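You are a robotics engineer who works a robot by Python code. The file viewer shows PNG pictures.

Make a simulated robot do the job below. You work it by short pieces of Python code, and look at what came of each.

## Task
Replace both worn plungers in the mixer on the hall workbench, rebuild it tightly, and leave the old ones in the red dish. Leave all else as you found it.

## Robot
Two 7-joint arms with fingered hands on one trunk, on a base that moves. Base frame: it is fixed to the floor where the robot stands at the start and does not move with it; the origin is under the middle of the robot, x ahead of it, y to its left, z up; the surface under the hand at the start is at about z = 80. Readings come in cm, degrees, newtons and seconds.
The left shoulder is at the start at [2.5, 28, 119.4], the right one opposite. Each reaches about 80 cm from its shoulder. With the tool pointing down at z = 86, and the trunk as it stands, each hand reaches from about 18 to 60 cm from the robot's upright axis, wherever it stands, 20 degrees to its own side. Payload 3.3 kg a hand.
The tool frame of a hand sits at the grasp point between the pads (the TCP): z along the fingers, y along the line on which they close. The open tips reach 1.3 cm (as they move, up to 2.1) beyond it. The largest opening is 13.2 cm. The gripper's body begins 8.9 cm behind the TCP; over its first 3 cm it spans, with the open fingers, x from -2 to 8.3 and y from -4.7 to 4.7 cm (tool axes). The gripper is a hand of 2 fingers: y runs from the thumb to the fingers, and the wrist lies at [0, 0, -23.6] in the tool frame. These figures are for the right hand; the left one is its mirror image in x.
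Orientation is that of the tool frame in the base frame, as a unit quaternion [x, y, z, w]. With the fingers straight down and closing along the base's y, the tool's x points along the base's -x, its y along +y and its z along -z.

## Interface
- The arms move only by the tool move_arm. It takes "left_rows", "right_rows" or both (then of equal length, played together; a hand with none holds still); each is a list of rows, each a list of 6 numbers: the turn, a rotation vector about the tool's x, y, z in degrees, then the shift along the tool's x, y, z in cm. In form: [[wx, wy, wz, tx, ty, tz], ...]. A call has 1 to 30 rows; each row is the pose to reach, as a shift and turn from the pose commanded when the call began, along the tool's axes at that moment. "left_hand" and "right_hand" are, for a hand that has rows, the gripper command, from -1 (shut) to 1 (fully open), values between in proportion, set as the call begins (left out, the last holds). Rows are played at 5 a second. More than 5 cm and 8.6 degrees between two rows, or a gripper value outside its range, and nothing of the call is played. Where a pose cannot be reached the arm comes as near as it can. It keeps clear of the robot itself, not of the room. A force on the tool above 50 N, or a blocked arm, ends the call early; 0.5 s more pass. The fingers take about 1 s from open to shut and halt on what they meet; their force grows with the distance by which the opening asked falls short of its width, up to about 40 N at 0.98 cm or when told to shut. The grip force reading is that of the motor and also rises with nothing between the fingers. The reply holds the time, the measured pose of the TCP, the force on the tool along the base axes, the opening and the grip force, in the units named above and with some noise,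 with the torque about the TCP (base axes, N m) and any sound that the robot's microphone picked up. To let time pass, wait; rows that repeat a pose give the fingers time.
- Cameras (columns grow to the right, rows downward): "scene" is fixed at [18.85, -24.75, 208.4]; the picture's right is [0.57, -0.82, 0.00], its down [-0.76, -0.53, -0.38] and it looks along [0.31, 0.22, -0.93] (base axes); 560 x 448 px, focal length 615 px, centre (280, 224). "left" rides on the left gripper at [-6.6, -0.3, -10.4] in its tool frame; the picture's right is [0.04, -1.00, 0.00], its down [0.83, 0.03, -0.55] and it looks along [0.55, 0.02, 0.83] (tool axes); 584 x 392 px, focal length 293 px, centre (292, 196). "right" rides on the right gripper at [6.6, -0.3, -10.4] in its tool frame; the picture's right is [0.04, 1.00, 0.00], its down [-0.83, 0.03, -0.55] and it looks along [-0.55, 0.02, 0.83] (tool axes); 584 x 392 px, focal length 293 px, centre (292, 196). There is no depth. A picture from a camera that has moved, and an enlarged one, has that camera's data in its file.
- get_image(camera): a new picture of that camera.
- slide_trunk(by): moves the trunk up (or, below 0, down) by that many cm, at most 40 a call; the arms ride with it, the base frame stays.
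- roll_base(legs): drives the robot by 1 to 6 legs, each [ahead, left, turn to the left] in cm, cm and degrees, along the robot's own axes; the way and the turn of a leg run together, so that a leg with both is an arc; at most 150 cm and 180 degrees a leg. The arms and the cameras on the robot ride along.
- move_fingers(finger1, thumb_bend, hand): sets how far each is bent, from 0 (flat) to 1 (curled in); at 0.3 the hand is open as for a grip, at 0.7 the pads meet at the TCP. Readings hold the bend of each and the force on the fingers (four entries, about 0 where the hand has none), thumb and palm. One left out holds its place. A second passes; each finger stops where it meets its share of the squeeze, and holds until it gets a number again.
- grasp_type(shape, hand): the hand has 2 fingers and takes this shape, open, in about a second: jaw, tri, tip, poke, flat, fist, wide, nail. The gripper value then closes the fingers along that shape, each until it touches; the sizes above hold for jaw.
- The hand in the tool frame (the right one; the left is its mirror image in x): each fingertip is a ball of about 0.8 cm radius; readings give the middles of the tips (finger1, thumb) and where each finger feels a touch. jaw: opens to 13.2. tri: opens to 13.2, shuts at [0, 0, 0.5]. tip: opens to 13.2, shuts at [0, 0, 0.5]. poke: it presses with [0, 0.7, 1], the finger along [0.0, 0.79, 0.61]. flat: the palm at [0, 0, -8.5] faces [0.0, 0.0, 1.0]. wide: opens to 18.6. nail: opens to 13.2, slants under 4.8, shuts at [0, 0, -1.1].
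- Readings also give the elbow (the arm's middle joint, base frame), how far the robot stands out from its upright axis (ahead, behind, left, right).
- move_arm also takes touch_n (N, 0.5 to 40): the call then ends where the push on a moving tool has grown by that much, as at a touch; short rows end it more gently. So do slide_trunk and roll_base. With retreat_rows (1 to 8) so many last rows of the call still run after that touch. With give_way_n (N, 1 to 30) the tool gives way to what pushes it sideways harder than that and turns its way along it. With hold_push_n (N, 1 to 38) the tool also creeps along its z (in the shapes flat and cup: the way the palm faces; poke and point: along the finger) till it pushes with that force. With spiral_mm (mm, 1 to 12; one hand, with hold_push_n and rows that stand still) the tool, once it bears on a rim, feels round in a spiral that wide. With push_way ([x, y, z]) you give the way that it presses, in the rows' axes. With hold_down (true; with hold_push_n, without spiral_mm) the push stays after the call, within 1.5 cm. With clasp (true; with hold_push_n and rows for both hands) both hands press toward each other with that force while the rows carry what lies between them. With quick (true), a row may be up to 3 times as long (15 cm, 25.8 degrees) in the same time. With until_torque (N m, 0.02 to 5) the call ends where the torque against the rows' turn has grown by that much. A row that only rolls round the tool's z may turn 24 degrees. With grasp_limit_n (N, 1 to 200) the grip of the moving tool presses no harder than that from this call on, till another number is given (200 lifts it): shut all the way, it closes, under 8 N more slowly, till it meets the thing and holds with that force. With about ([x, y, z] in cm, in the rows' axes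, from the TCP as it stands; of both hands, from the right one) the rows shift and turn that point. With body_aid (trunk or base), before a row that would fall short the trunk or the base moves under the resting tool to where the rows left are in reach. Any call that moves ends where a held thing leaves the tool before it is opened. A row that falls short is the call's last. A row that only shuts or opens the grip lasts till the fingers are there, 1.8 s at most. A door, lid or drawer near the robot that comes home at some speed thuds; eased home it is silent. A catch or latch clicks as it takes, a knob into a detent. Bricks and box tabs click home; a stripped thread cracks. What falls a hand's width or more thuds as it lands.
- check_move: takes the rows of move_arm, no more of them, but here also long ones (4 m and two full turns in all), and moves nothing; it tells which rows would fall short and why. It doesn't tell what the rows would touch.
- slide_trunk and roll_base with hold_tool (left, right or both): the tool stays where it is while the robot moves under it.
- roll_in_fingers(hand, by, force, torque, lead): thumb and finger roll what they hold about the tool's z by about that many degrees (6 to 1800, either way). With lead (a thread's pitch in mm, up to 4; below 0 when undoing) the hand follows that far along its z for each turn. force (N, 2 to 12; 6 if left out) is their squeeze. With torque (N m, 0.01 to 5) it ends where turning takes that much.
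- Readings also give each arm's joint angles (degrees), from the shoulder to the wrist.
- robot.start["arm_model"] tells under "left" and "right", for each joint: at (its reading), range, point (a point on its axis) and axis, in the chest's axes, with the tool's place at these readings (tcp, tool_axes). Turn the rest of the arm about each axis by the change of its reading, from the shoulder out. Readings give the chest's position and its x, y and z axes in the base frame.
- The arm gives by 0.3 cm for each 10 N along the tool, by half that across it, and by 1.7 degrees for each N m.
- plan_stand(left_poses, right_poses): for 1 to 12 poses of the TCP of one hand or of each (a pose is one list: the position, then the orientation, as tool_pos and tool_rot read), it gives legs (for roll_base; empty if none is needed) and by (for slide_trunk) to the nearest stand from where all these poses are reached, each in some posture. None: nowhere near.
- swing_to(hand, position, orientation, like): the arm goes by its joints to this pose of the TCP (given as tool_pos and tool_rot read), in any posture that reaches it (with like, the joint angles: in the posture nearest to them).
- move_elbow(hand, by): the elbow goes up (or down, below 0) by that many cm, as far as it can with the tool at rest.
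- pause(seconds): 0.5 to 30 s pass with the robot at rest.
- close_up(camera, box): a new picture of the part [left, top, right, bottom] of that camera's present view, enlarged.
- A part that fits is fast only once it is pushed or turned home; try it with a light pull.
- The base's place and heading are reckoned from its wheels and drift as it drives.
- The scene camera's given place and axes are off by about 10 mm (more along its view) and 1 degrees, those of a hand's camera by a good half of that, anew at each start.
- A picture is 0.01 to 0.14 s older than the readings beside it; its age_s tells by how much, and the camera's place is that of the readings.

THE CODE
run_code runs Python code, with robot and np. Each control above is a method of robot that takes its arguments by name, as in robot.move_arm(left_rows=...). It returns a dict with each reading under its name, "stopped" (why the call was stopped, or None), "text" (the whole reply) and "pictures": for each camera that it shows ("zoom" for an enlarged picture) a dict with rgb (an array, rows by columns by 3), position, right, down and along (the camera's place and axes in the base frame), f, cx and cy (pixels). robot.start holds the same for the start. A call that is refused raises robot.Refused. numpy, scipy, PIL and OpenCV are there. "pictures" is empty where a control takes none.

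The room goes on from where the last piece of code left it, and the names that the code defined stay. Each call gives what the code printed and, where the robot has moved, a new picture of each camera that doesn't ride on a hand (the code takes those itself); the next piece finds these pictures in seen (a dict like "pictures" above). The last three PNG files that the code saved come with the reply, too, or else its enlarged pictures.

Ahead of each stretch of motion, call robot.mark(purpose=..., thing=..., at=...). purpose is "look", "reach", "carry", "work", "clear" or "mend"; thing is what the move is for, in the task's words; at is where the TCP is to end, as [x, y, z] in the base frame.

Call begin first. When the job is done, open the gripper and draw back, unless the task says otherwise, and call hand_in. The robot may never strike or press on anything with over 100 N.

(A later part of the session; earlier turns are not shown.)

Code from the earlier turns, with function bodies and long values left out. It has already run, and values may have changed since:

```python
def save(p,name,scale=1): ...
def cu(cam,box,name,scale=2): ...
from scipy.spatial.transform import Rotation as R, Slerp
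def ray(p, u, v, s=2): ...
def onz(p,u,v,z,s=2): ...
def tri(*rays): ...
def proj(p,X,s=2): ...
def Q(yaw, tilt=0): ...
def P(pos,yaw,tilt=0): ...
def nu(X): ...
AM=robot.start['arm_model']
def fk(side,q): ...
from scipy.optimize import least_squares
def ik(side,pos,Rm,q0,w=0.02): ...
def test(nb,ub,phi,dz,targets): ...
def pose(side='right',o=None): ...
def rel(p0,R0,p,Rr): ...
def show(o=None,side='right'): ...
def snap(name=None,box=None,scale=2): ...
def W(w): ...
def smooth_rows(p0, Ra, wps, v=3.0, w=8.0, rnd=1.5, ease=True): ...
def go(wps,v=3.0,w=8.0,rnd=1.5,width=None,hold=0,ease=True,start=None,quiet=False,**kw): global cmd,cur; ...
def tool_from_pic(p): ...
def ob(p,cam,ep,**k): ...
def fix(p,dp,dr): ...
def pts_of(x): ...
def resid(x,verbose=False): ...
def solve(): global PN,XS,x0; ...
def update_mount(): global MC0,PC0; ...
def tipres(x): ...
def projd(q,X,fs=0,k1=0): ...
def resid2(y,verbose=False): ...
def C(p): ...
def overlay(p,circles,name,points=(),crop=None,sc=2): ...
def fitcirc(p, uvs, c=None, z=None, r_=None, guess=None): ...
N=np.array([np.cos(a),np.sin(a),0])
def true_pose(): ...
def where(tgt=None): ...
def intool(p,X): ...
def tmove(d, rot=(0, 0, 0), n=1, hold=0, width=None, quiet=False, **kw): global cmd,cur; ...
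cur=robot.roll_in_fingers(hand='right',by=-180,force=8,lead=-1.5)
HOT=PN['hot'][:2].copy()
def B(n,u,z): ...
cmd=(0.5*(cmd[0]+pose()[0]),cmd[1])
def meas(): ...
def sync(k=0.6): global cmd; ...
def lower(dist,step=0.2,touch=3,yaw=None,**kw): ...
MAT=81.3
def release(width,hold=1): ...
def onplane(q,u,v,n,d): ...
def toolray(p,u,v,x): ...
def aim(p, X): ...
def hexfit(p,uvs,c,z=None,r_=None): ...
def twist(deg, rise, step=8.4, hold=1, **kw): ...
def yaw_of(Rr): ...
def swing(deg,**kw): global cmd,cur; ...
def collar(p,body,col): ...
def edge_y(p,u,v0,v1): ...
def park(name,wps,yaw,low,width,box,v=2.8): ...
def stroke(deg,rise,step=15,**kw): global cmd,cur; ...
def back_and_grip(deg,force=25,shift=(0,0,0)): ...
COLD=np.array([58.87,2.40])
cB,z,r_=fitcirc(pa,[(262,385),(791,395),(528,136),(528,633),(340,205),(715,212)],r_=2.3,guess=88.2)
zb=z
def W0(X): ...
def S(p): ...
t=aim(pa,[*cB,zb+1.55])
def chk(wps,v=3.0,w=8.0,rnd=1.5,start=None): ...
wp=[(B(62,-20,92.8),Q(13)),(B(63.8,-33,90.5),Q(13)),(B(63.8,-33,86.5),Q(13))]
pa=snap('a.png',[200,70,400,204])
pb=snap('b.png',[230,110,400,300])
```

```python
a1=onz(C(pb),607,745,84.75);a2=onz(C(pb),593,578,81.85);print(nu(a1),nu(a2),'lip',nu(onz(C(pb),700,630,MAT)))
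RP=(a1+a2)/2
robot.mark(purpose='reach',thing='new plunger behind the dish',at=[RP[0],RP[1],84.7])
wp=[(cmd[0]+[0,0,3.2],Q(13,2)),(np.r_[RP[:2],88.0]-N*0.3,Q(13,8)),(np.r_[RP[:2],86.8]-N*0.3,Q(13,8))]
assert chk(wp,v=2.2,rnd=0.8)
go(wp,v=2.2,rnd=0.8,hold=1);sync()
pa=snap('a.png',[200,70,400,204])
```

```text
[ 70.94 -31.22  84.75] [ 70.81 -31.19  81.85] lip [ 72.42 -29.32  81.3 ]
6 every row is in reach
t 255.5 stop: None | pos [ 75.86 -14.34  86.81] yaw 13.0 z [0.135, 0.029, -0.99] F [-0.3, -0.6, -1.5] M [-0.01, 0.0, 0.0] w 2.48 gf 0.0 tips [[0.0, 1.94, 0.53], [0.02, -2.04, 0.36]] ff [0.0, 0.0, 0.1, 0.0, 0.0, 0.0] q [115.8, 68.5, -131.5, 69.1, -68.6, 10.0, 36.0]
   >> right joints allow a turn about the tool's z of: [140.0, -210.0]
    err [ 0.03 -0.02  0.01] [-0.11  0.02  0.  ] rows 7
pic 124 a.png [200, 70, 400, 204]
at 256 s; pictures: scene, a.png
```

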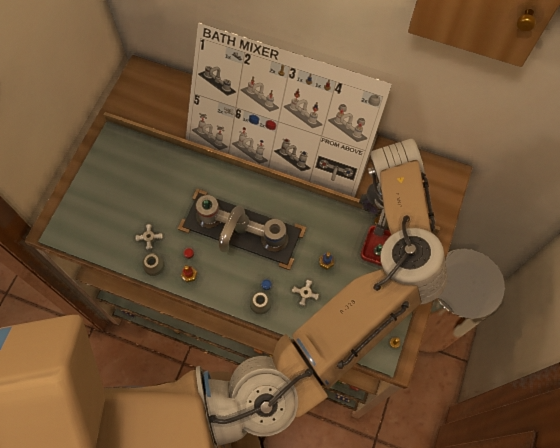

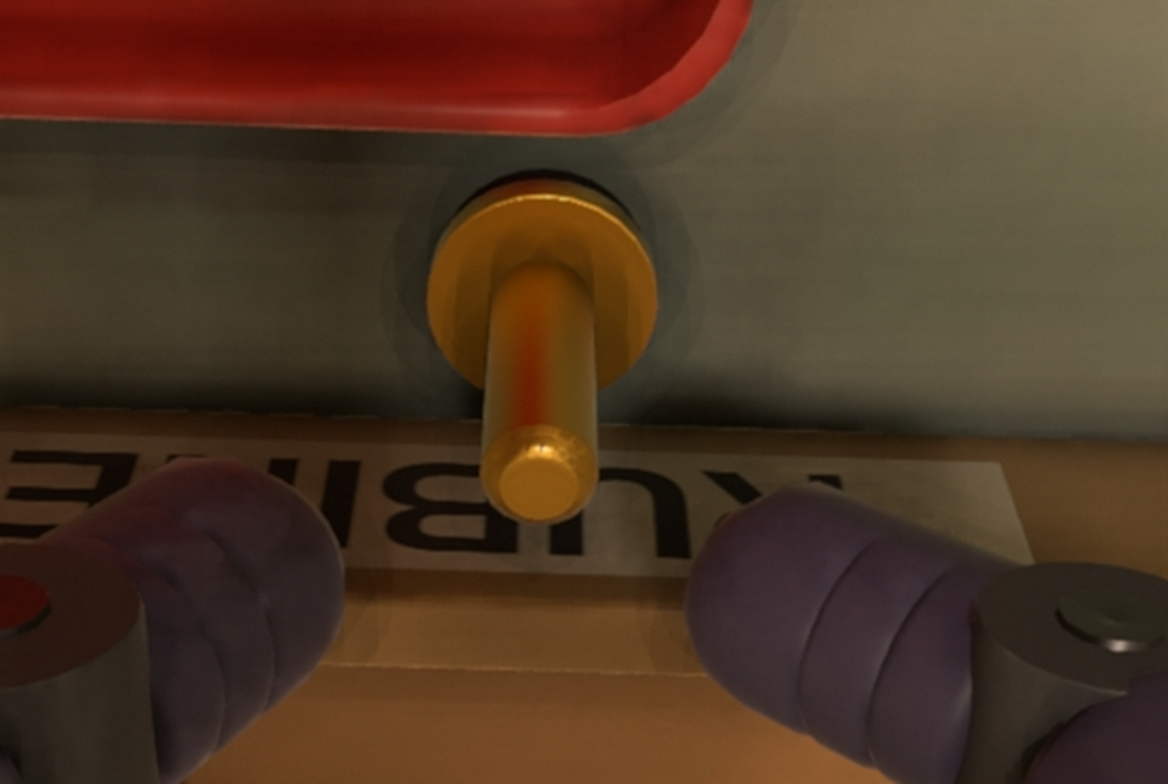

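```python
c1,z1_,_=fitcirc(pa,[(426,295),(658,300),(542,195),(480,385),(605,385)],r_=1.02,guess=82)
c2,z2_,_=fitcirc(pa,[(500,482),(579,484),(540,446),(540,519)],c=c1,guess=84.8)
c3,z3_,_=fitcirc(pa,[(500,482),(579,484),(540,446),(540,519)],z=84.8)
zt=cmd[1].apply([0,0,1])
t=aim(pa,[*c1,z2_-0.6])-0.47*Q(13,8).apply([0,0,1]);print(t,nu(t))
go([(t,Q(13,8))],v=0.9,hold=1,touch_n=5)
assert not cur['stopped']
robot.mark(purpose='carry',thing='new plunger into the cold tap',at=[*COLD,89.7])
tmove([0,0,0],hold=1,width=0,grasp_limit_n=8)
pb=snap('a.png',[200,70,400,204])
go([(cmd[0]+[0,0,3.0],Q(13,8))],v=1.0,ease=False)
pc=snap('b.png',[200,70,400,204])
```

```text
circle [ 75.93 -14.02] z 81.83 r 1.02 res [0.02, 0.01, -0.02, -0.01, -0.01]
circle [ 75.93 -14.02] z 84.75 r 0.32 res [-0.0, -0.03, 0.01, 0.01]
circle [ 75.9  -14.03] z 84.80 r 0.31 res [-0.01, -0.01, 0.01, 0.01]
[ 75.92 -14.12  84.63] [ 70.71 -31.04  84.63]
t 256.9 stop: None | pos [ 75.92 -14.11  84.7 ] yaw 13.0 z [0.135, 0.027, -0.99] F [0.7, -0.1, -0.1] M [-0.04, 0.02, 0.01] w 2.48 gf 0.0 tips [[0.0, 1.94, 0.53], [0.02, -2.04, 0.36]] ff [0.1, 0.0, 0.0, 0.0, 0.0, 0.0] q [107.5, 68.5, -124.7, 67.2, -66.9, 8.2, 35.2]
   >> right joints allow a turn about the tool's z of: [140.0, -210.0]
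    err [-0.    0.01  0.07] [-0.22  0.01 -0.  ] rows 5
t 258.6 stop: None | pos [ 75.79 -14.05  84.68] yaw 13.1 z [0.135, 0.03, -0.99] F [0.0, -0.3, 0.5] M [0.0, -0.03, 0.01] w 0.76 gf 7.5 tips [[-0.05, 0.96, 0.48], [-0.01, -1.16, 0.42]] ff [6.0, 0.0, 0.0, 0.0, 6.0, 0.0] q [107.5, 68.7, -124.7, 67.5, -66.9, 8.0, 35.3]
   >> right joints allow a turn about the tool's z of: [140.0, -210.0]
pic 125 a.png [200, 70, 400, 204]
t 259.8 stop: None | pos [ 75.82 -14.01  87.63] yaw 13.1 z [0.135, 0.03, -0.99] F [-0.1, 0.5, 0.3] M [0.02, 0.02, -0.03] w 0.73 gf 8.1 tips [[-0.05, 0.96, 0.48], [-0.01, -1.16, 0.42]] ff [6.1, 0.0, 0.0, 0.1, 6.2, 0.0] q [112.4, 69.1, -123.6, 67.8, -72.7, 7.5, 33.9]
   >> right joints allow a turn about the tool's z of: [140.0, -210.0]
    err [-0.1   0.11  0.  ] [-0.11  0.02  0.12] rows 3
pic 126 b.png [200, 70, 400, 204]
at 260 s; pictures: scene, a.png, b.png
```

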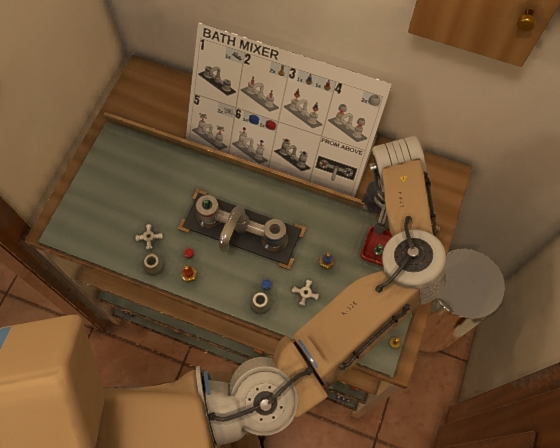

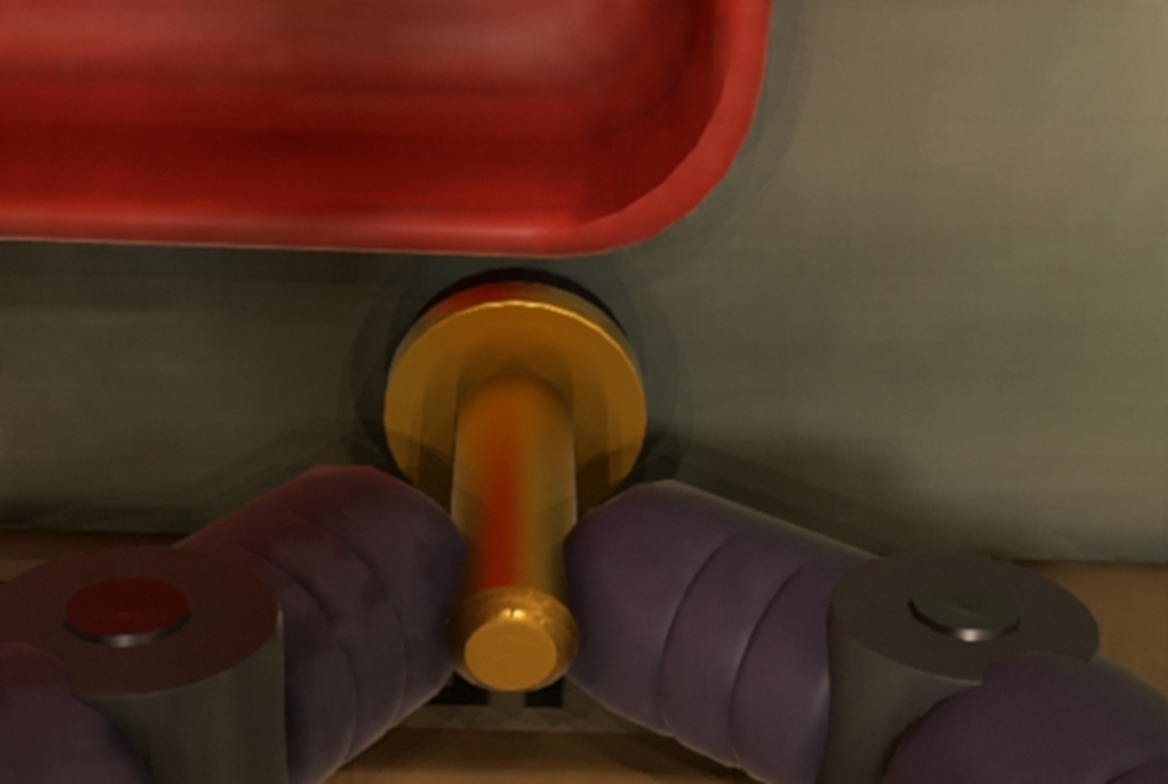

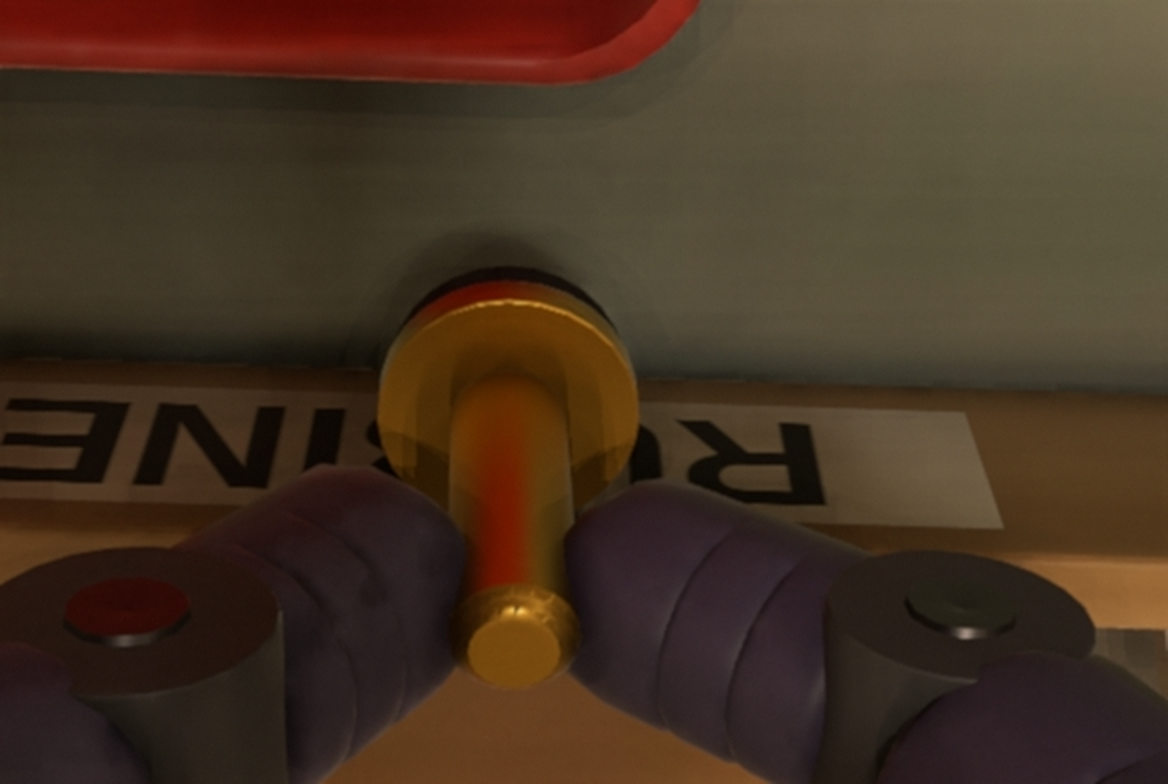

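```python
sync(0.4)
wp=[(B(67,-29,91.5),Q(13,8)),(B(61,-17,93.6),Q(13,8)),(np.r_[COLD,93.3]-N*0.07,Q(13,8)),(np.r_[COLD,92.2]-N*0.07,Q(13,8))]
assert chk(wp,rnd=1.2)
go(wp,rnd=1.2,hold=1);sync()
pa=snap('a.png',[200,50,400,184])
```

```text
10 every row is in reach
t 262.4 stop: None | pos [58.64  2.42 92.19] yaw 13.0 z [0.135, 0.027, -0.99] F [-0.4, -0.2, -0.1] M [0.03, 0.02, -0.01] w 0.72 gf 8.1 tips [[-0.05, 0.96, 0.48], [-0.01, -1.16, 0.42]] ff [6.0, 0.1, 0.0, 0.0, 6.0, 0.0] q [122.2, 51.5, -122.8, 111.6, -76.0, 6.0, 91.7]
   >> right joints allow a turn about the tool's z of: [80.0, -260.0]
    err [-0.16  0.04 -0.01] [-0.22  0.01 -0.  ] rows 11
pic 129 a.png [200, 50, 400, 184]
at 262 s; pictures: scene, a.png
```

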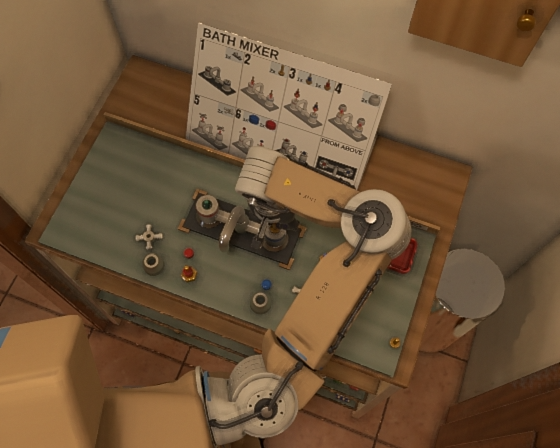

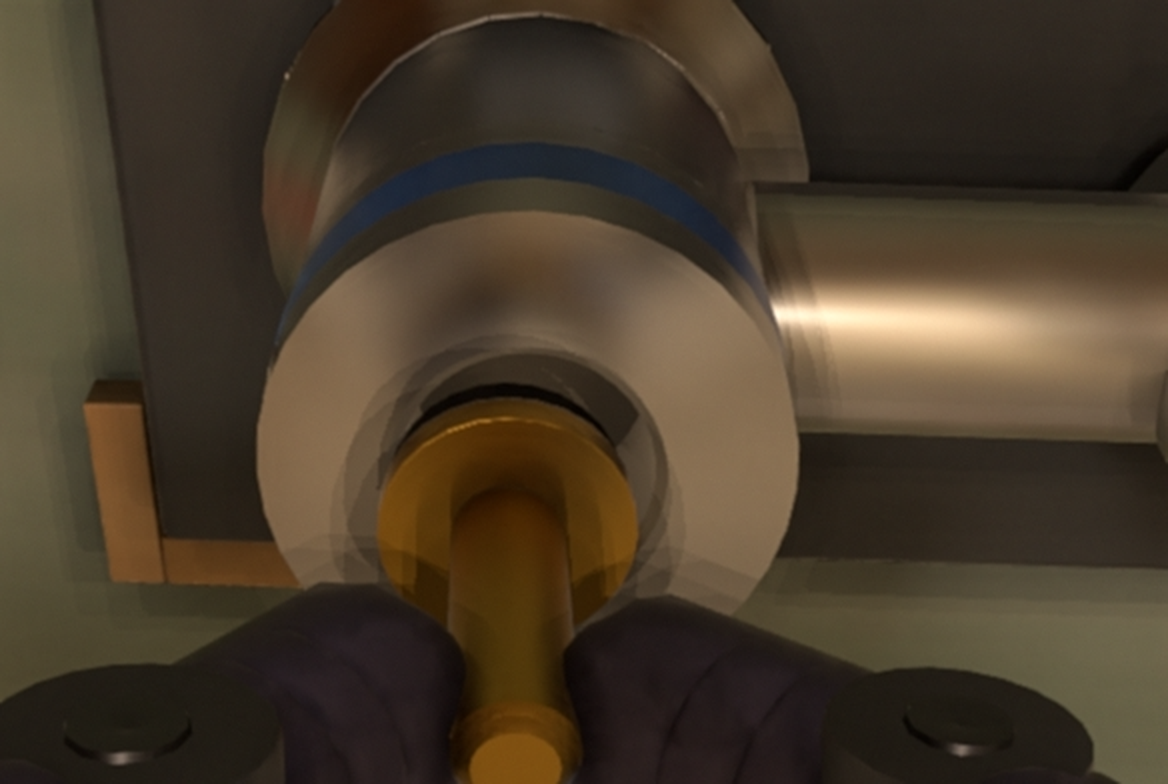

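```python
cB,zb,_=fitcirc(pa,[(256,450),(800,465),(528,210),(330,285),(720,290),(300,585),(740,605)],z=88.15)
pt,_=tool_from_pic(pa)
fitcirc(pa,[(378,525),(638,532),(508,417),(420,455),(600,458)],r_=1.02,guess=89.3)
cD,zd,_=fitcirc(pa,[(378,525),(638,532),(508,417),(420,455),(600,458)],z=pt[2]-2.85)
dxy=cB-cD;print('shift',dxy)
assert np.linalg.norm(dxy)<0.4
t=cmd[0]+np.r_[dxy,0]
go([(t+[0,0,-0.3],Q(13,8)),(np.r_[t[:2],89.3],Q(13,8))],v=0.25,rnd=0.1,ease=False,touch_n=2.5)
pb=snap('b.png',[200,70,400,204])
```

```text
circle [59.12  2.46] z 88.15 r 2.32 res [0.0, 0.02, 0.01, 0.0, -0.02, -0.0, -0.01]
circle [58.91  2.28] z 89.55 r 1.02 res [0.01, 0.0, 0.03, -0.03, -0.02]
circle [59.   2.3] z 89.39 r 1.03 res [0.01, 0.0, 0.03, -0.03, -0.02]
shift [0.12 0.16]
t 265.5 stop: stopped in row 12 (right hand): the force on the tool changed by as much as was asked; the commanded pose now lies on the row's line, as far along as the tool got | pos [58.77  2.52 89.59] yaw 13.0 z [0.135, 0.029, -0.99] F [-0.1, 0.2, 0.8] M [0.02, 0.02, -0.04] w 0.73 gf 7.7 tips [[-0.05, 0.96, 0.48], [-0.01, -1.16, 0.42]] ff [6.6, 0.0, 0.0, 0.0, 6.5, 0.0] q [117.9, 51.4, -123.4, 110.4, -73.1, 2.6, 91.0]
   >> right joints allow a turn about the tool's z of: [80.0, -260.0]
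   >> stopped in row 12 (right hand): the force on the tool changed by as much as was asked; the commanded pose now lies on the row's line, as far along as the tool got
    err [-0.11 -0.04  0.29] [-0.11  0.02  0.  ] rows 12
pic 130 b.png [200, 70, 400, 204]
at 266 s; pictures: scene, b.png
```

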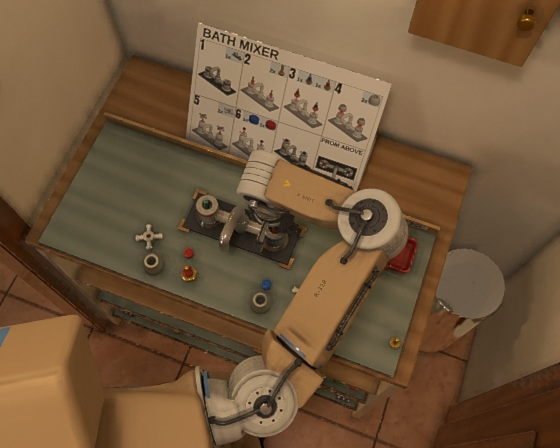

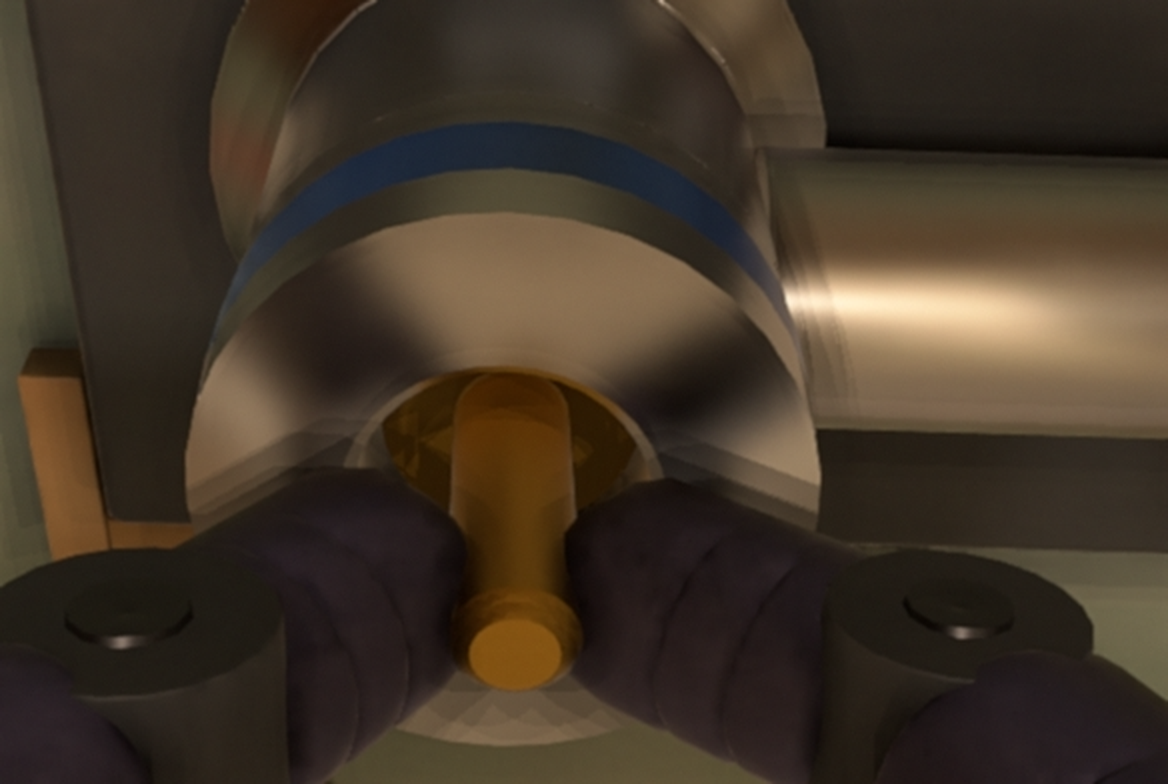

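```python
sync(0.5)
robot.mark(purpose='clear',thing='new plunger in the cold tap',at=list(cmd[0]))
release(2.4)
pb=snap('b.png',[200,70,400,204])
robot.mark(purpose='reach',thing='worn plunger of the hot tap',at=[*HOT,89.7])
wp=[(cmd[0]+[0,0,9.2],Q(13,4)),(B(58.3,-3.2,99.6),Q(13,0)),([*HOT,98.8],Q(13)),([*HOT,92.3],Q(13))]
assert chk(wp,v=3.2,rnd=1.3)
go(wp,v=3.2,rnd=1.3,hold=1);sync()
pa=snap('a.png',[200,70,400,204])
```

```text
t 267.0 stop: None | pos [58.95  2.49 89.59] yaw 13.0 z [0.135, 0.027, -0.99] F [0.4, -1.6, -0.7] M [0.07, 0.0, 0.02] w 2.8 gf 0.9 tips [[-0.01, 2.4, 0.58], [0.0, -2.31, 0.51]] ff [0.6, 0.0, 0.0, 0.1, 0.6, 0.0] q [117.8, 51.4, -123.4, 110.7, -73.1, 2.5, 91.3]
   >> right joints allow a turn about the tool's z of: [80.0, -260.0]
pic 132 b.png [200, 70, 400, 204]
11 every row is in reach
t 270.2 stop: None | pos [55.26 17.6  92.27] yaw 13.1 z [0.003, 0.008, -1.0] F [-0.4, 0.4, -0.3] M [0.0, -0.01, -0.03] w 2.31 gf 0.0 tips [[-0.07, 2.0, 0.49], [0.02, -2.09, 0.5]] ff [0.0, 0.0, 0.0, 0.1, 0.1, 0.1] q [113.8, 20.2, -123.0, 75.1, -70.5, 25.9, 88.7]
   >> right joints allow a turn about the tool's z of: [90.0, -270.0]
    err [-0.04 -0.05 -0.03] [ 0.48 -0.18  0.1 ] rows 12
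pic 134 a.png [200, 70, 400, 204]
at 270 s; pictures: scene, b.png, a.png
```

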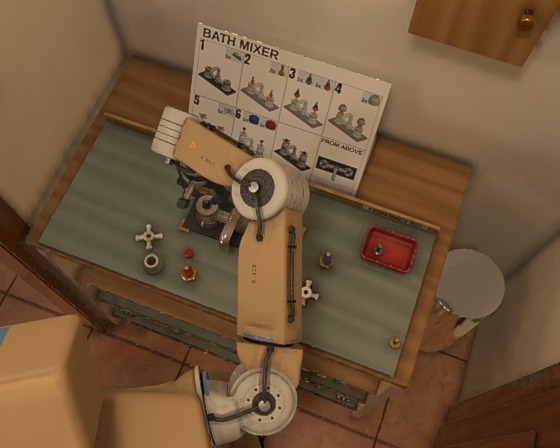

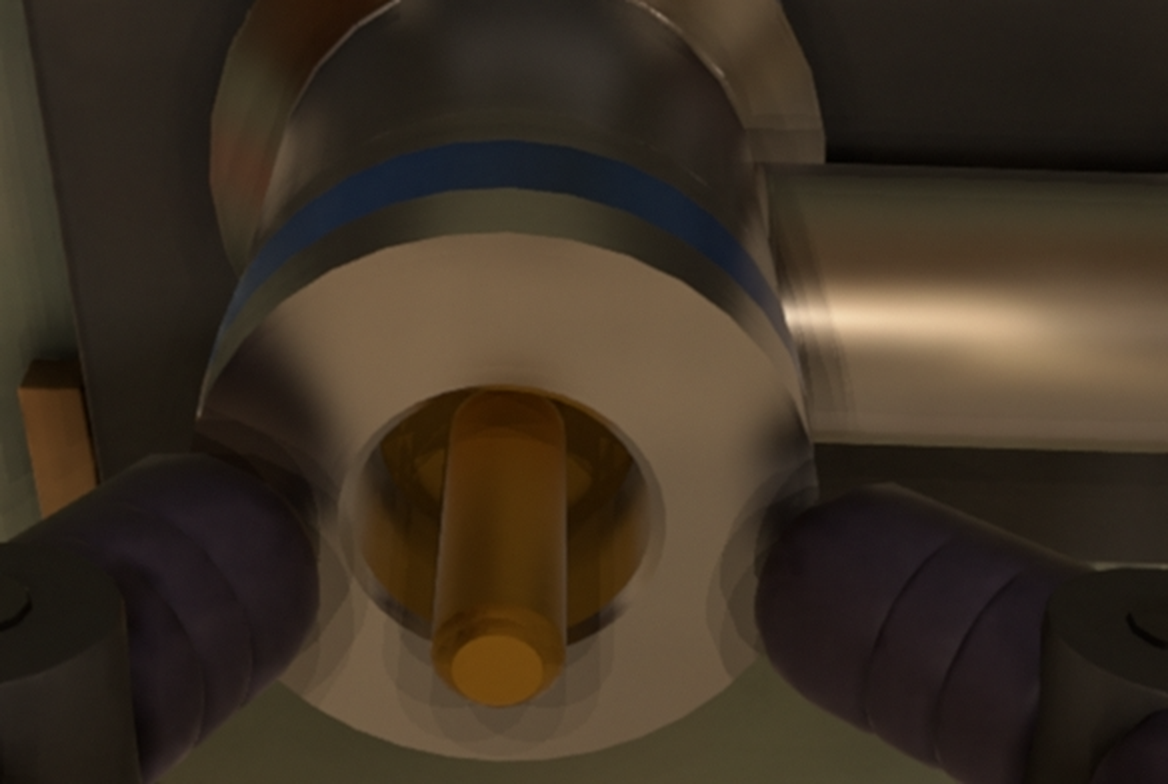

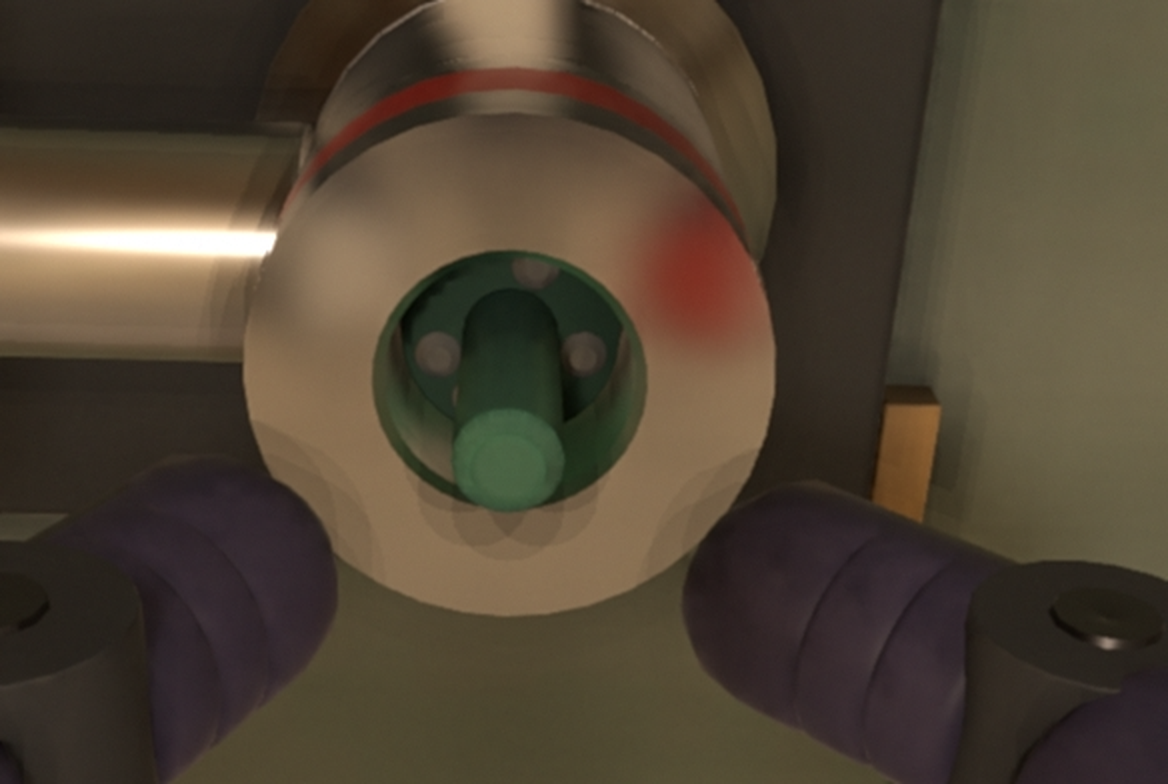

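```python
cB,zb,r_=fitcirc(pa,[(243,365),(777,372),(510,113),(510,616),(320,187),(700,190)],r_=2.3,guess=88.2);print(intool(pa,[*cB,zb]))
t=aim(pa,[*cB,zb+1.55]);print(t)
go([(t,Q(13))],v=1.2,hold=1)
robot.mark(purpose='carry',thing='worn hot plunger to the red dish',at=list(B(63.8,-37.3,85)))
tmove([0,0,0],hold=1,width=0,grasp_limit_n=8)
go([(cmd[0]+[0,0,3.0],Q(13))],v=0.7,ease=False,touch_n=5)
pc=snap('b.png',[200,70,400,204])
assert not cur['stopped'] and cur['right_gripper_width']>0.45
sync(0.4)
wp=[(B(63.5,2.5,93.6),Q(13)),(B(63.8,-22,92),Q(13)),(B(63.8,-37.3,89.3),Q(13)),(B(63.8,-37.3,86),Q(13))]
print(chk(wp,v=3.2,rnd=1.3))
```

```text
circle [55.4  17.55] z 88.09 r 2.30 res [0.01, 0.01, -0.01, -0.01, -0.0, -0.0]
[ 0.02 -0.12  4.12]
[55.33 17.53 89.7 ]
t 271.9 stop: None | pos [55.18 17.53 89.69] yaw 13.0 z [-0.001, 0.006, -1.0] F [0.2, 0.4, -0.5] M [-0.03, 0.02, -0.02] w 2.31 gf 0.0 tips [[-0.07, 2.0, 0.49], [0.02, -2.09, 0.5]] ff [0.1, 0.0, 0.0, 0.0, 0.0, 0.0] q [110.6, 20.5, -123.0, 75.0, -68.6, 23.4, 89.1]
   >> right joints allow a turn about the tool's z of: [90.0, -270.0]
    err [-0.15 -0.   -0.01] [ 0.34  0.04 -0.03] rows 5
t 273.5 stop: None | pos [55.18 17.53 89.68] yaw 13.0 z [-0.001, 0.006, -1.0] F [-0.4, -0.4, 0.1] M [-0.02, 0.0, -0.03] w 0.58 gf 7.7 tips [[0.01, 0.98, 0.47], [0.0, -0.96, 0.38]] ff [6.4, 0.0, 0.0, 0.0, 6.4, 0.0] q [110.6, 20.5, -123.0, 75.0, -68.6, 23.4, 89.1]
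   >> right joints allow a turn about the tool's z of: [90.0, -270.0]
t 275.2 stop: None | pos [55.38 17.68 92.81] yaw 13.0 z [-0.001, 0.006, -1.0] F [1.1, 0.1, 0.2] M [0.04, 0.01, 0.0] w 0.58 gf 7.6 tips [[0.01, 0.98, 0.47], [0.0, -0.96, 0.38]] ff [6.4, 0.1, 0.0, 0.0, 6.6, 0.0] q [114.1, 20.4, -122.3, 74.7, -71.8, 26.2, 87.8]
   >> right joints allow a turn about the tool's z of: [90.0, -270.0]
    err [0.05 0.15 0.11] [ 0.34  0.04 -0.03] rows 5
pic 135 b.png [200, 70, 400, 204]
17 every row is in reach
True
at 275 s; pictures: scene, b.png
```

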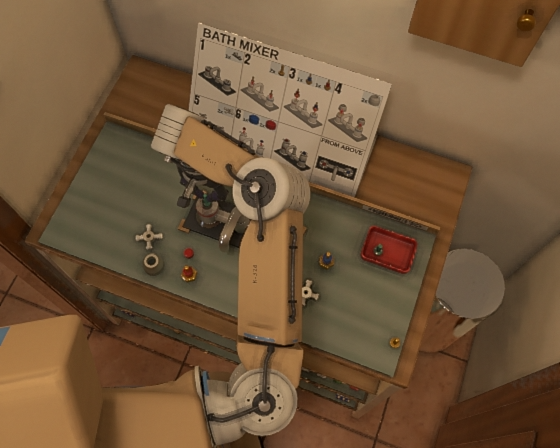

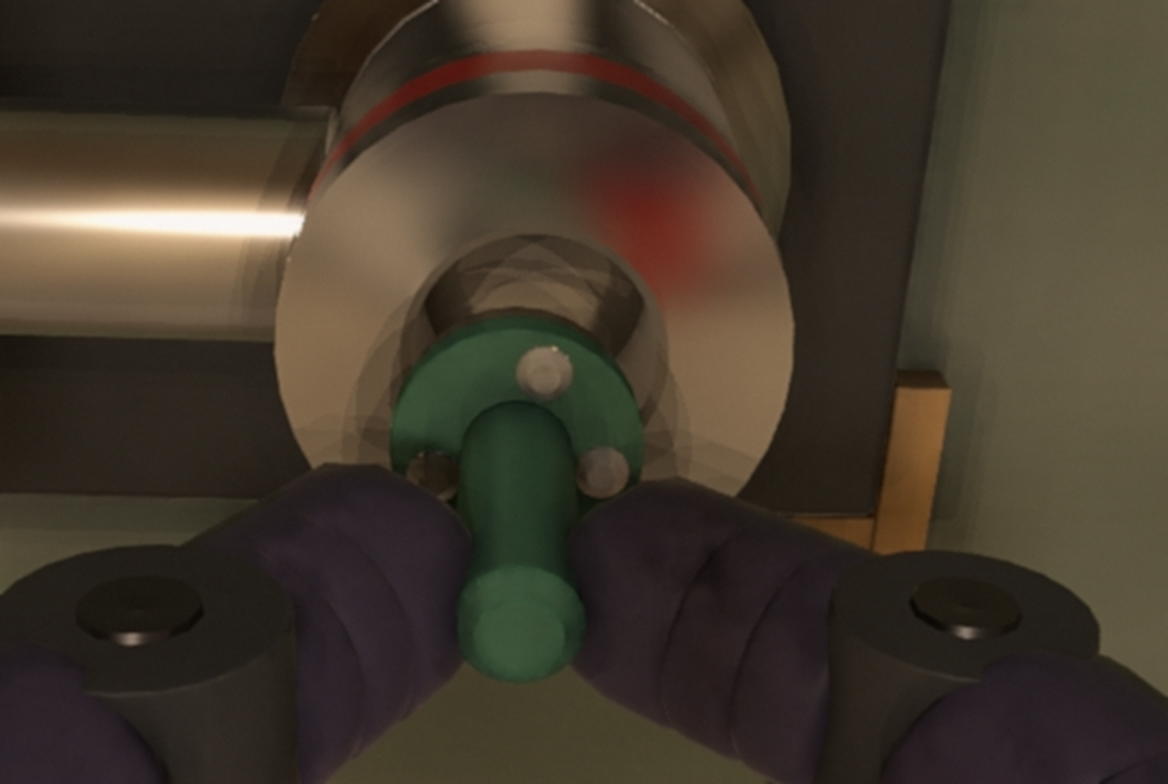

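```python
wp=[(B(63.8,3.5,93.6),Q(13)),(B(63.8,-22,92),Q(13)),(B(63.8,-37.3,89.3),Q(13)),(B(63.8,-37.3,86),Q(13))]
go(wp,v=3.2,rnd=1.3);sync(0.5)
lower(1.5,step=0.2,touch=2.5,yaw=13)
assert cur['stopped'] and cmd[0][2]<85.4
robot.mark(purpose='clear',thing='worn hot plunger in the red dish',at=list(cmd[0]))
release(2.4)
pb=snap('b.png')
FP=PN['fp'].copy()
for yaw,tl in ((13,0),(13,-10),(13,10),(-30,10),(-77,10),(-30,20)):
    print(yaw,tl);chk([(cmd[0]+[0,0,3],Q(13)),(np.r_[FP[:2],88],Q(yaw,tl)),(np.r_[FP[:2],84.6],Q(yaw,tl))],v=2.5,rnd=1.0)
```

```text
t 279.6 stop: None | pos [ 70.71 -21.82  86.07] yaw 13.0 z [0.002, -0.004, -1.0] F [-0.9, -0.1, -0.1] M [-0.04, 0.02, -0.02] w 0.58 gf 7.9 tips [[0.01, 0.98, 0.47], [0.0, -0.96, 0.38]] ff [6.4, 0.0, 0.1, 0.0, 6.4, 0.1] q [122.6, 79.6, -133.4, 73.1, -78.9, 8.5, 27.6]
   >> right joints allow a turn about the tool's z of: [140.0, -200.0]
    err [ 0.09 -0.02  0.07] [-0.21 -0.14 -0.03] rows 17
t 281.6 stop: stopped in row 8 (right hand): the force on the tool changed by as much as was asked; the commanded pose now lies on the row's line, as far along as the tool got | pos [ 70.59 -21.73  85.02] yaw 13.0 z [0.002, -0.004, -1.0] F [-0.5, -0.4, 1.0] M [0.01, 0.0, 0.01] w 0.6 gf 8.1 tips [[0.01, 0.98, 0.47], [0.0, -0.96, 0.38]] ff [7.4, 0.0, 0.0, 0.1, 7.6, 0.0] q [120.3, 79.5, -133.5, 73.2, -76.6, 8.9, 28.1]
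   >> right joints allow a turn about the tool's z of: [140.0, -200.0]
   >> stopped in row 8 (right hand): the force on the tool changed by as much as was asked; the commanded pose now lies on the row's line, as far along as the tool got
    err [-0.08  0.05  0.46] [-0.21 -0.14 -0.03] rows 8
t 282.8 stop: None | pos [ 70.59 -21.72  85.  ] yaw 13.0 z [0.002, -0.002, -1.0] F [0.3, 0.6, 0.7] M [-0.01, 0.02, 0.02] w 2.44 gf 0.0 tips [[-0.01, 1.99, 0.43], [-0.06, -2.0, 0.37]] ff [0.2, 0.0, 0.0, 0.1, 0.0, 0.0] q [120.3, 79.5, -133.5, 73.3, -76.6, 8.9, 28.1]
   >> right joints allow a turn about the tool's z of: [140.0, -200.0]
pic 139 b.png None
13 0
11 right hand would fall short: row 3, 4, 5, 6, 7, 8, 9, 10, 11 (row 3: joint 3, 5 at its end (1 is at the shoulder); short by 2.0 cm and 0.0 degrees; another posture of the arm reaches the last pose; with body_aid the robot looks for a place from which the rows are in reach)
13 -10
11 right hand would fall short: row 3, 4, 5, 6, 7, 8, 9, 10, 11 (row 3: joint 3, 5 at its end (1 is at the shoulder); short by 1.8 cm and 1.0 degrees; another posture of the arm reaches the last pose; with body_aid the robot looks for a place from which the rows are in reach)
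13 10
11 right hand would fall short: row 3, 4, 5, 6, 7, 8, 9, 10, 11 (row 3: joint 3, 5 at its end (1 is at the shoulder); short by 2.2 cm and 1.0 degrees; another posture of the arm reaches the last pose; with body_aid the robot looks for a place from which the rows are in reach)
-30 10
11 right hand would fall short: row 3, 4, 5, 6, 7, 8, 9, 10, 11 (row 3: joint 3, 5 at its end (1 is at the shoulder); short by 2.2 cm and 5.0 degrees; another posture of the arm reaches the last pose; with body_aid the robot looks for a place from which the rows are in reach)
-77 10
15 right hand would fall short: row 3, 4, 5, 6, 7, 8, 9, 10, 11, 12, 13, 14, 15 (row 3: joint 3, 5 at its end (1 is at the shoulder); short by 0.7 cm and 3.0 degrees; another posture of the arm reaches the last pose; with body_aid the robot looks for a place from which the rows are in reach)
-30 20
11 right hand would fall short: row 3, 4, 5, 6, 7, 8, 9, 10, 11 (row 3: joint 3, 5 at its end (1 is at the shoulder); short by 2.3 cm and 6.0 degrees; another posture of the arm reaches the last pose; with body_aid the robot looks for a place from which the rows are in reach)
at 283 s; pictures: scene, b.png
```

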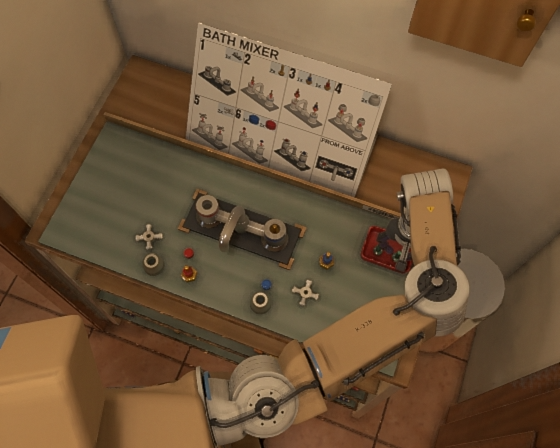

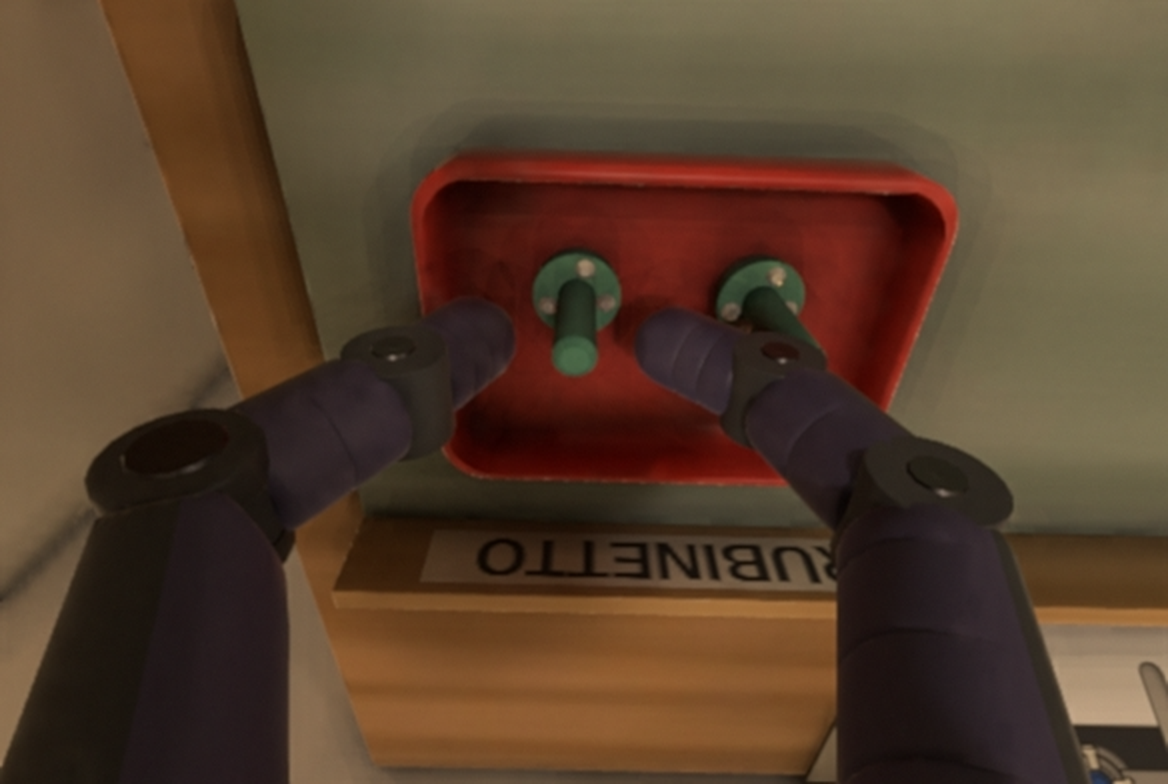

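```python
cp=np.array(cur['chest position']);Rc=np.array(cur['chest axes']).T
rng=np.array(AM['right']['range'])
def ik_pen(pos,Rm,q0,dz=0,fixj=None,val=None,wq=0.003):
    pl=Rc.T@(np.array(pos)-cp-[0,0,dz]);Ml=Rc.T@Rm.as_matrix()
    def f(q):
        p,M,_=fk('right',q);r=np.r_[(p-pl)*3,R.from_matrix(M@Ml.T).as_rotvec()*100,wq*(q-q0)]
        return r if fixj is None else np.r_[r,(q[fixj]-val)*0.3]
    s=least_squares(f,np.clip(q0,rng[:,0]+.1,rng[:,1]-.1),bounds=(rng[:,0],rng[:,1]))
    p,M,pts=fk('right',s.x);return s.x,np.linalg.norm(p-pl),nu(Rc@pts[3]+cp+[0,0,dz])
q0=np.array(cur['right_joint angles'])
for dz in (0,6,12):
    print('dz',dz);q=q0.copy()
    for z in np.linspace(0,1,4):
        q,e,el=ik_pen(cmd[0]+[0,0,3*z],Q(13),q,dz*z)
    for s in np.linspace(0,1,7):
        X=(cmd[0]+[0,0,3])*(1-s)+np.r_[FP[:2],88]*s
        for k in range(2): q,e,el=ik_pen(X,Q(13),q,dz)
        print('  %.2f err %.2f'%(s,e),q.round(0),el.round(0))
    q,e,el=ik_pen(np.r_[FP[:2],84.6],Q(13),q,dz);print('  low',round(e,2),q.round(0),el.round(0))
```

```text
dz 0
  0.00 err 0.00 [ 125.   79. -132.   72.  -83.    9.   27.] [ 44. -42. 121.]
  0.17 err 0.79 [ 141.   84. -147.   80.  -84.    6.   29.] [ 43. -44. 120.]
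  0.33 err 3.07 [ 140.   86. -147.   82.  -84.    5.   30.] [ 42. -45. 119.]
  0.50 err 5.24 [ 139.   88. -147.   85.  -84.    3.   31.] [ 42. -45. 118.]
  0.67 err 0.00 [ 73. 107. -76. 109. -84.   4.  38.] [ 34. -50. 121.]
  0.83 err 0.00 [ 74. 114. -79. 116. -82.   4.  38.] [ 31. -51. 121.]
  1.00 err 0.00 [ 75. 120. -82. 122. -80.   4.  38.] [ 28. -52. 122.]
  low 0.0 [ 75. 118. -91. 120. -73.  -1.  37.] [ 29. -52. 121.]
dz 6
  0.00 err 0.00 [ 113.   77. -135.   72.  -68.   12.   30.] [ 45. -41. 125.]
  0.17 err 0.00 [ 117.   86. -133.   81.  -73.    4.   30.] [ 42. -44. 124.]
  0.33 err 0.00 [ 119.   94. -129.   89.  -79.   -2.   31.] [ 40. -47. 123.]
  0.50 err 0.00 [ 119.  101. -124.   96.  -84.   -6.   31.] [ 37. -49. 121.]
  0.67 err 0.00 [ 109.  107. -114.  104.  -84.   -7.   33.] [ 34. -50. 121.]
  0.83 err 0.00 [ 104.  113. -110.  110.  -84.   -8.   33.] [ 31. -51. 121.]
  1.00 err 0.00 [ 102.  119. -108.  116.  -84.   -8.   33.] [ 28. -52. 121.]
  low 0.0 [ 103.  118. -117.  112.  -76.  -12.   30.] [ 29. -52. 120.]
dz 12
  0.00 err 0.00 [  98.   73. -136.   68.  -53.   16.   35.] [ 46. -40. 129.]
  0.17 err 0.00 [ 102.   81. -135.   77.  -56.    9.   34.] [ 44. -43. 129.]
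  0.33 err 0.00 [ 104.   88. -133.   85.  -59.    3.   33.] [ 41. -45. 129.]
  0.50 err 0.00 [ 105.   95. -131.   93.  -62.   -2.   32.] [ 39. -47. 128.]
  0.67 err 0.00 [ 104.  102. -128.   99.  -65.   -7.   31.] [ 36. -49. 127.]
  0.83 err 0.00 [ 102.  109. -126.  105.  -66.  -10.   30.] [ 33. -51. 127.]
  1.00 err 0.00 [ 100.  115. -124.  110.  -67.  -12.   28.] [ 30. -52. 127.]
  low 0.0 [ 103.  112. -135.  105.  -57.  -13.   26.] [ 31. -51. 126.]
at 283 s; pictures: none, as the robot has not moved
```

```python
robot.mark(purpose='reach',thing='new plunger at the front right',at=[FP[0],FP[1],84.7])
cur=robot.slide_trunk(by=8);show();print(cur['chest position'])
cmd=meas()
wp=[(B(54,-40.5,89),Q(13)),(np.r_[FP[:2],87.6],Q(13)),(np.r_[FP[:2],86.8],Q(13))]
ok=chk(wp,v=2.6,rnd=1.0); ok2=chk(wp+[(np.r_[FP[:2],84.5],Q(13))],v=2.6,rnd=1.0)
if ok and ok2:
    go(wp,v=2.6,rnd=1.0,hold=1);sync()
    pa=snap('a.png',[200,70,400,204])
```

```text
t 284.4 stop: None | pos [ 70.61 -21.79  92.92] yaw 13.1 z [-0.002, -0.004, -1.0] F [-0.3, -0.2, -0.5] M [0.02, 0.02, -0.02] w 2.44 gf 0.1 tips [[-0.01, 1.99, 0.43], [-0.06, -2.0, 0.37]] ff [0.1, 0.0, 0.0, 0.0, 0.1, 0.0] q [91.3, 80.4, -97.4, 68.9, -83.7, 2.4, 23.9]
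[4.65, -0.62, 126.21]
9 every row is in reach
10 every row is in reach
t 286.6 stop: None | pos [ 53.77 -31.16  86.83] yaw 13.1 z [-0.004, 0.002, -1.0] F [0.2, 0.2, 0.9] M [0.03, 0.05, 0.0] w 2.44 gf 0.0 tips [[-0.01, 1.99, 0.43], [-0.06, -2.0, 0.37]] ff [0.0, 0.1, 0.0, 0.0, 0.1, 0.0] q [83.8, 114.5, -109.4, 114.2, -65.2, -7.5, 32.7]
   >> right joints allow a turn about the tool's z of: [140.0, -210.0]
    err [-0.17  0.01  0.03] [0.09 0.24 0.09] rows 10
pic 142 a.png [200, 70, 400, 204]
at 287 s; pictures: scene, a.png
```

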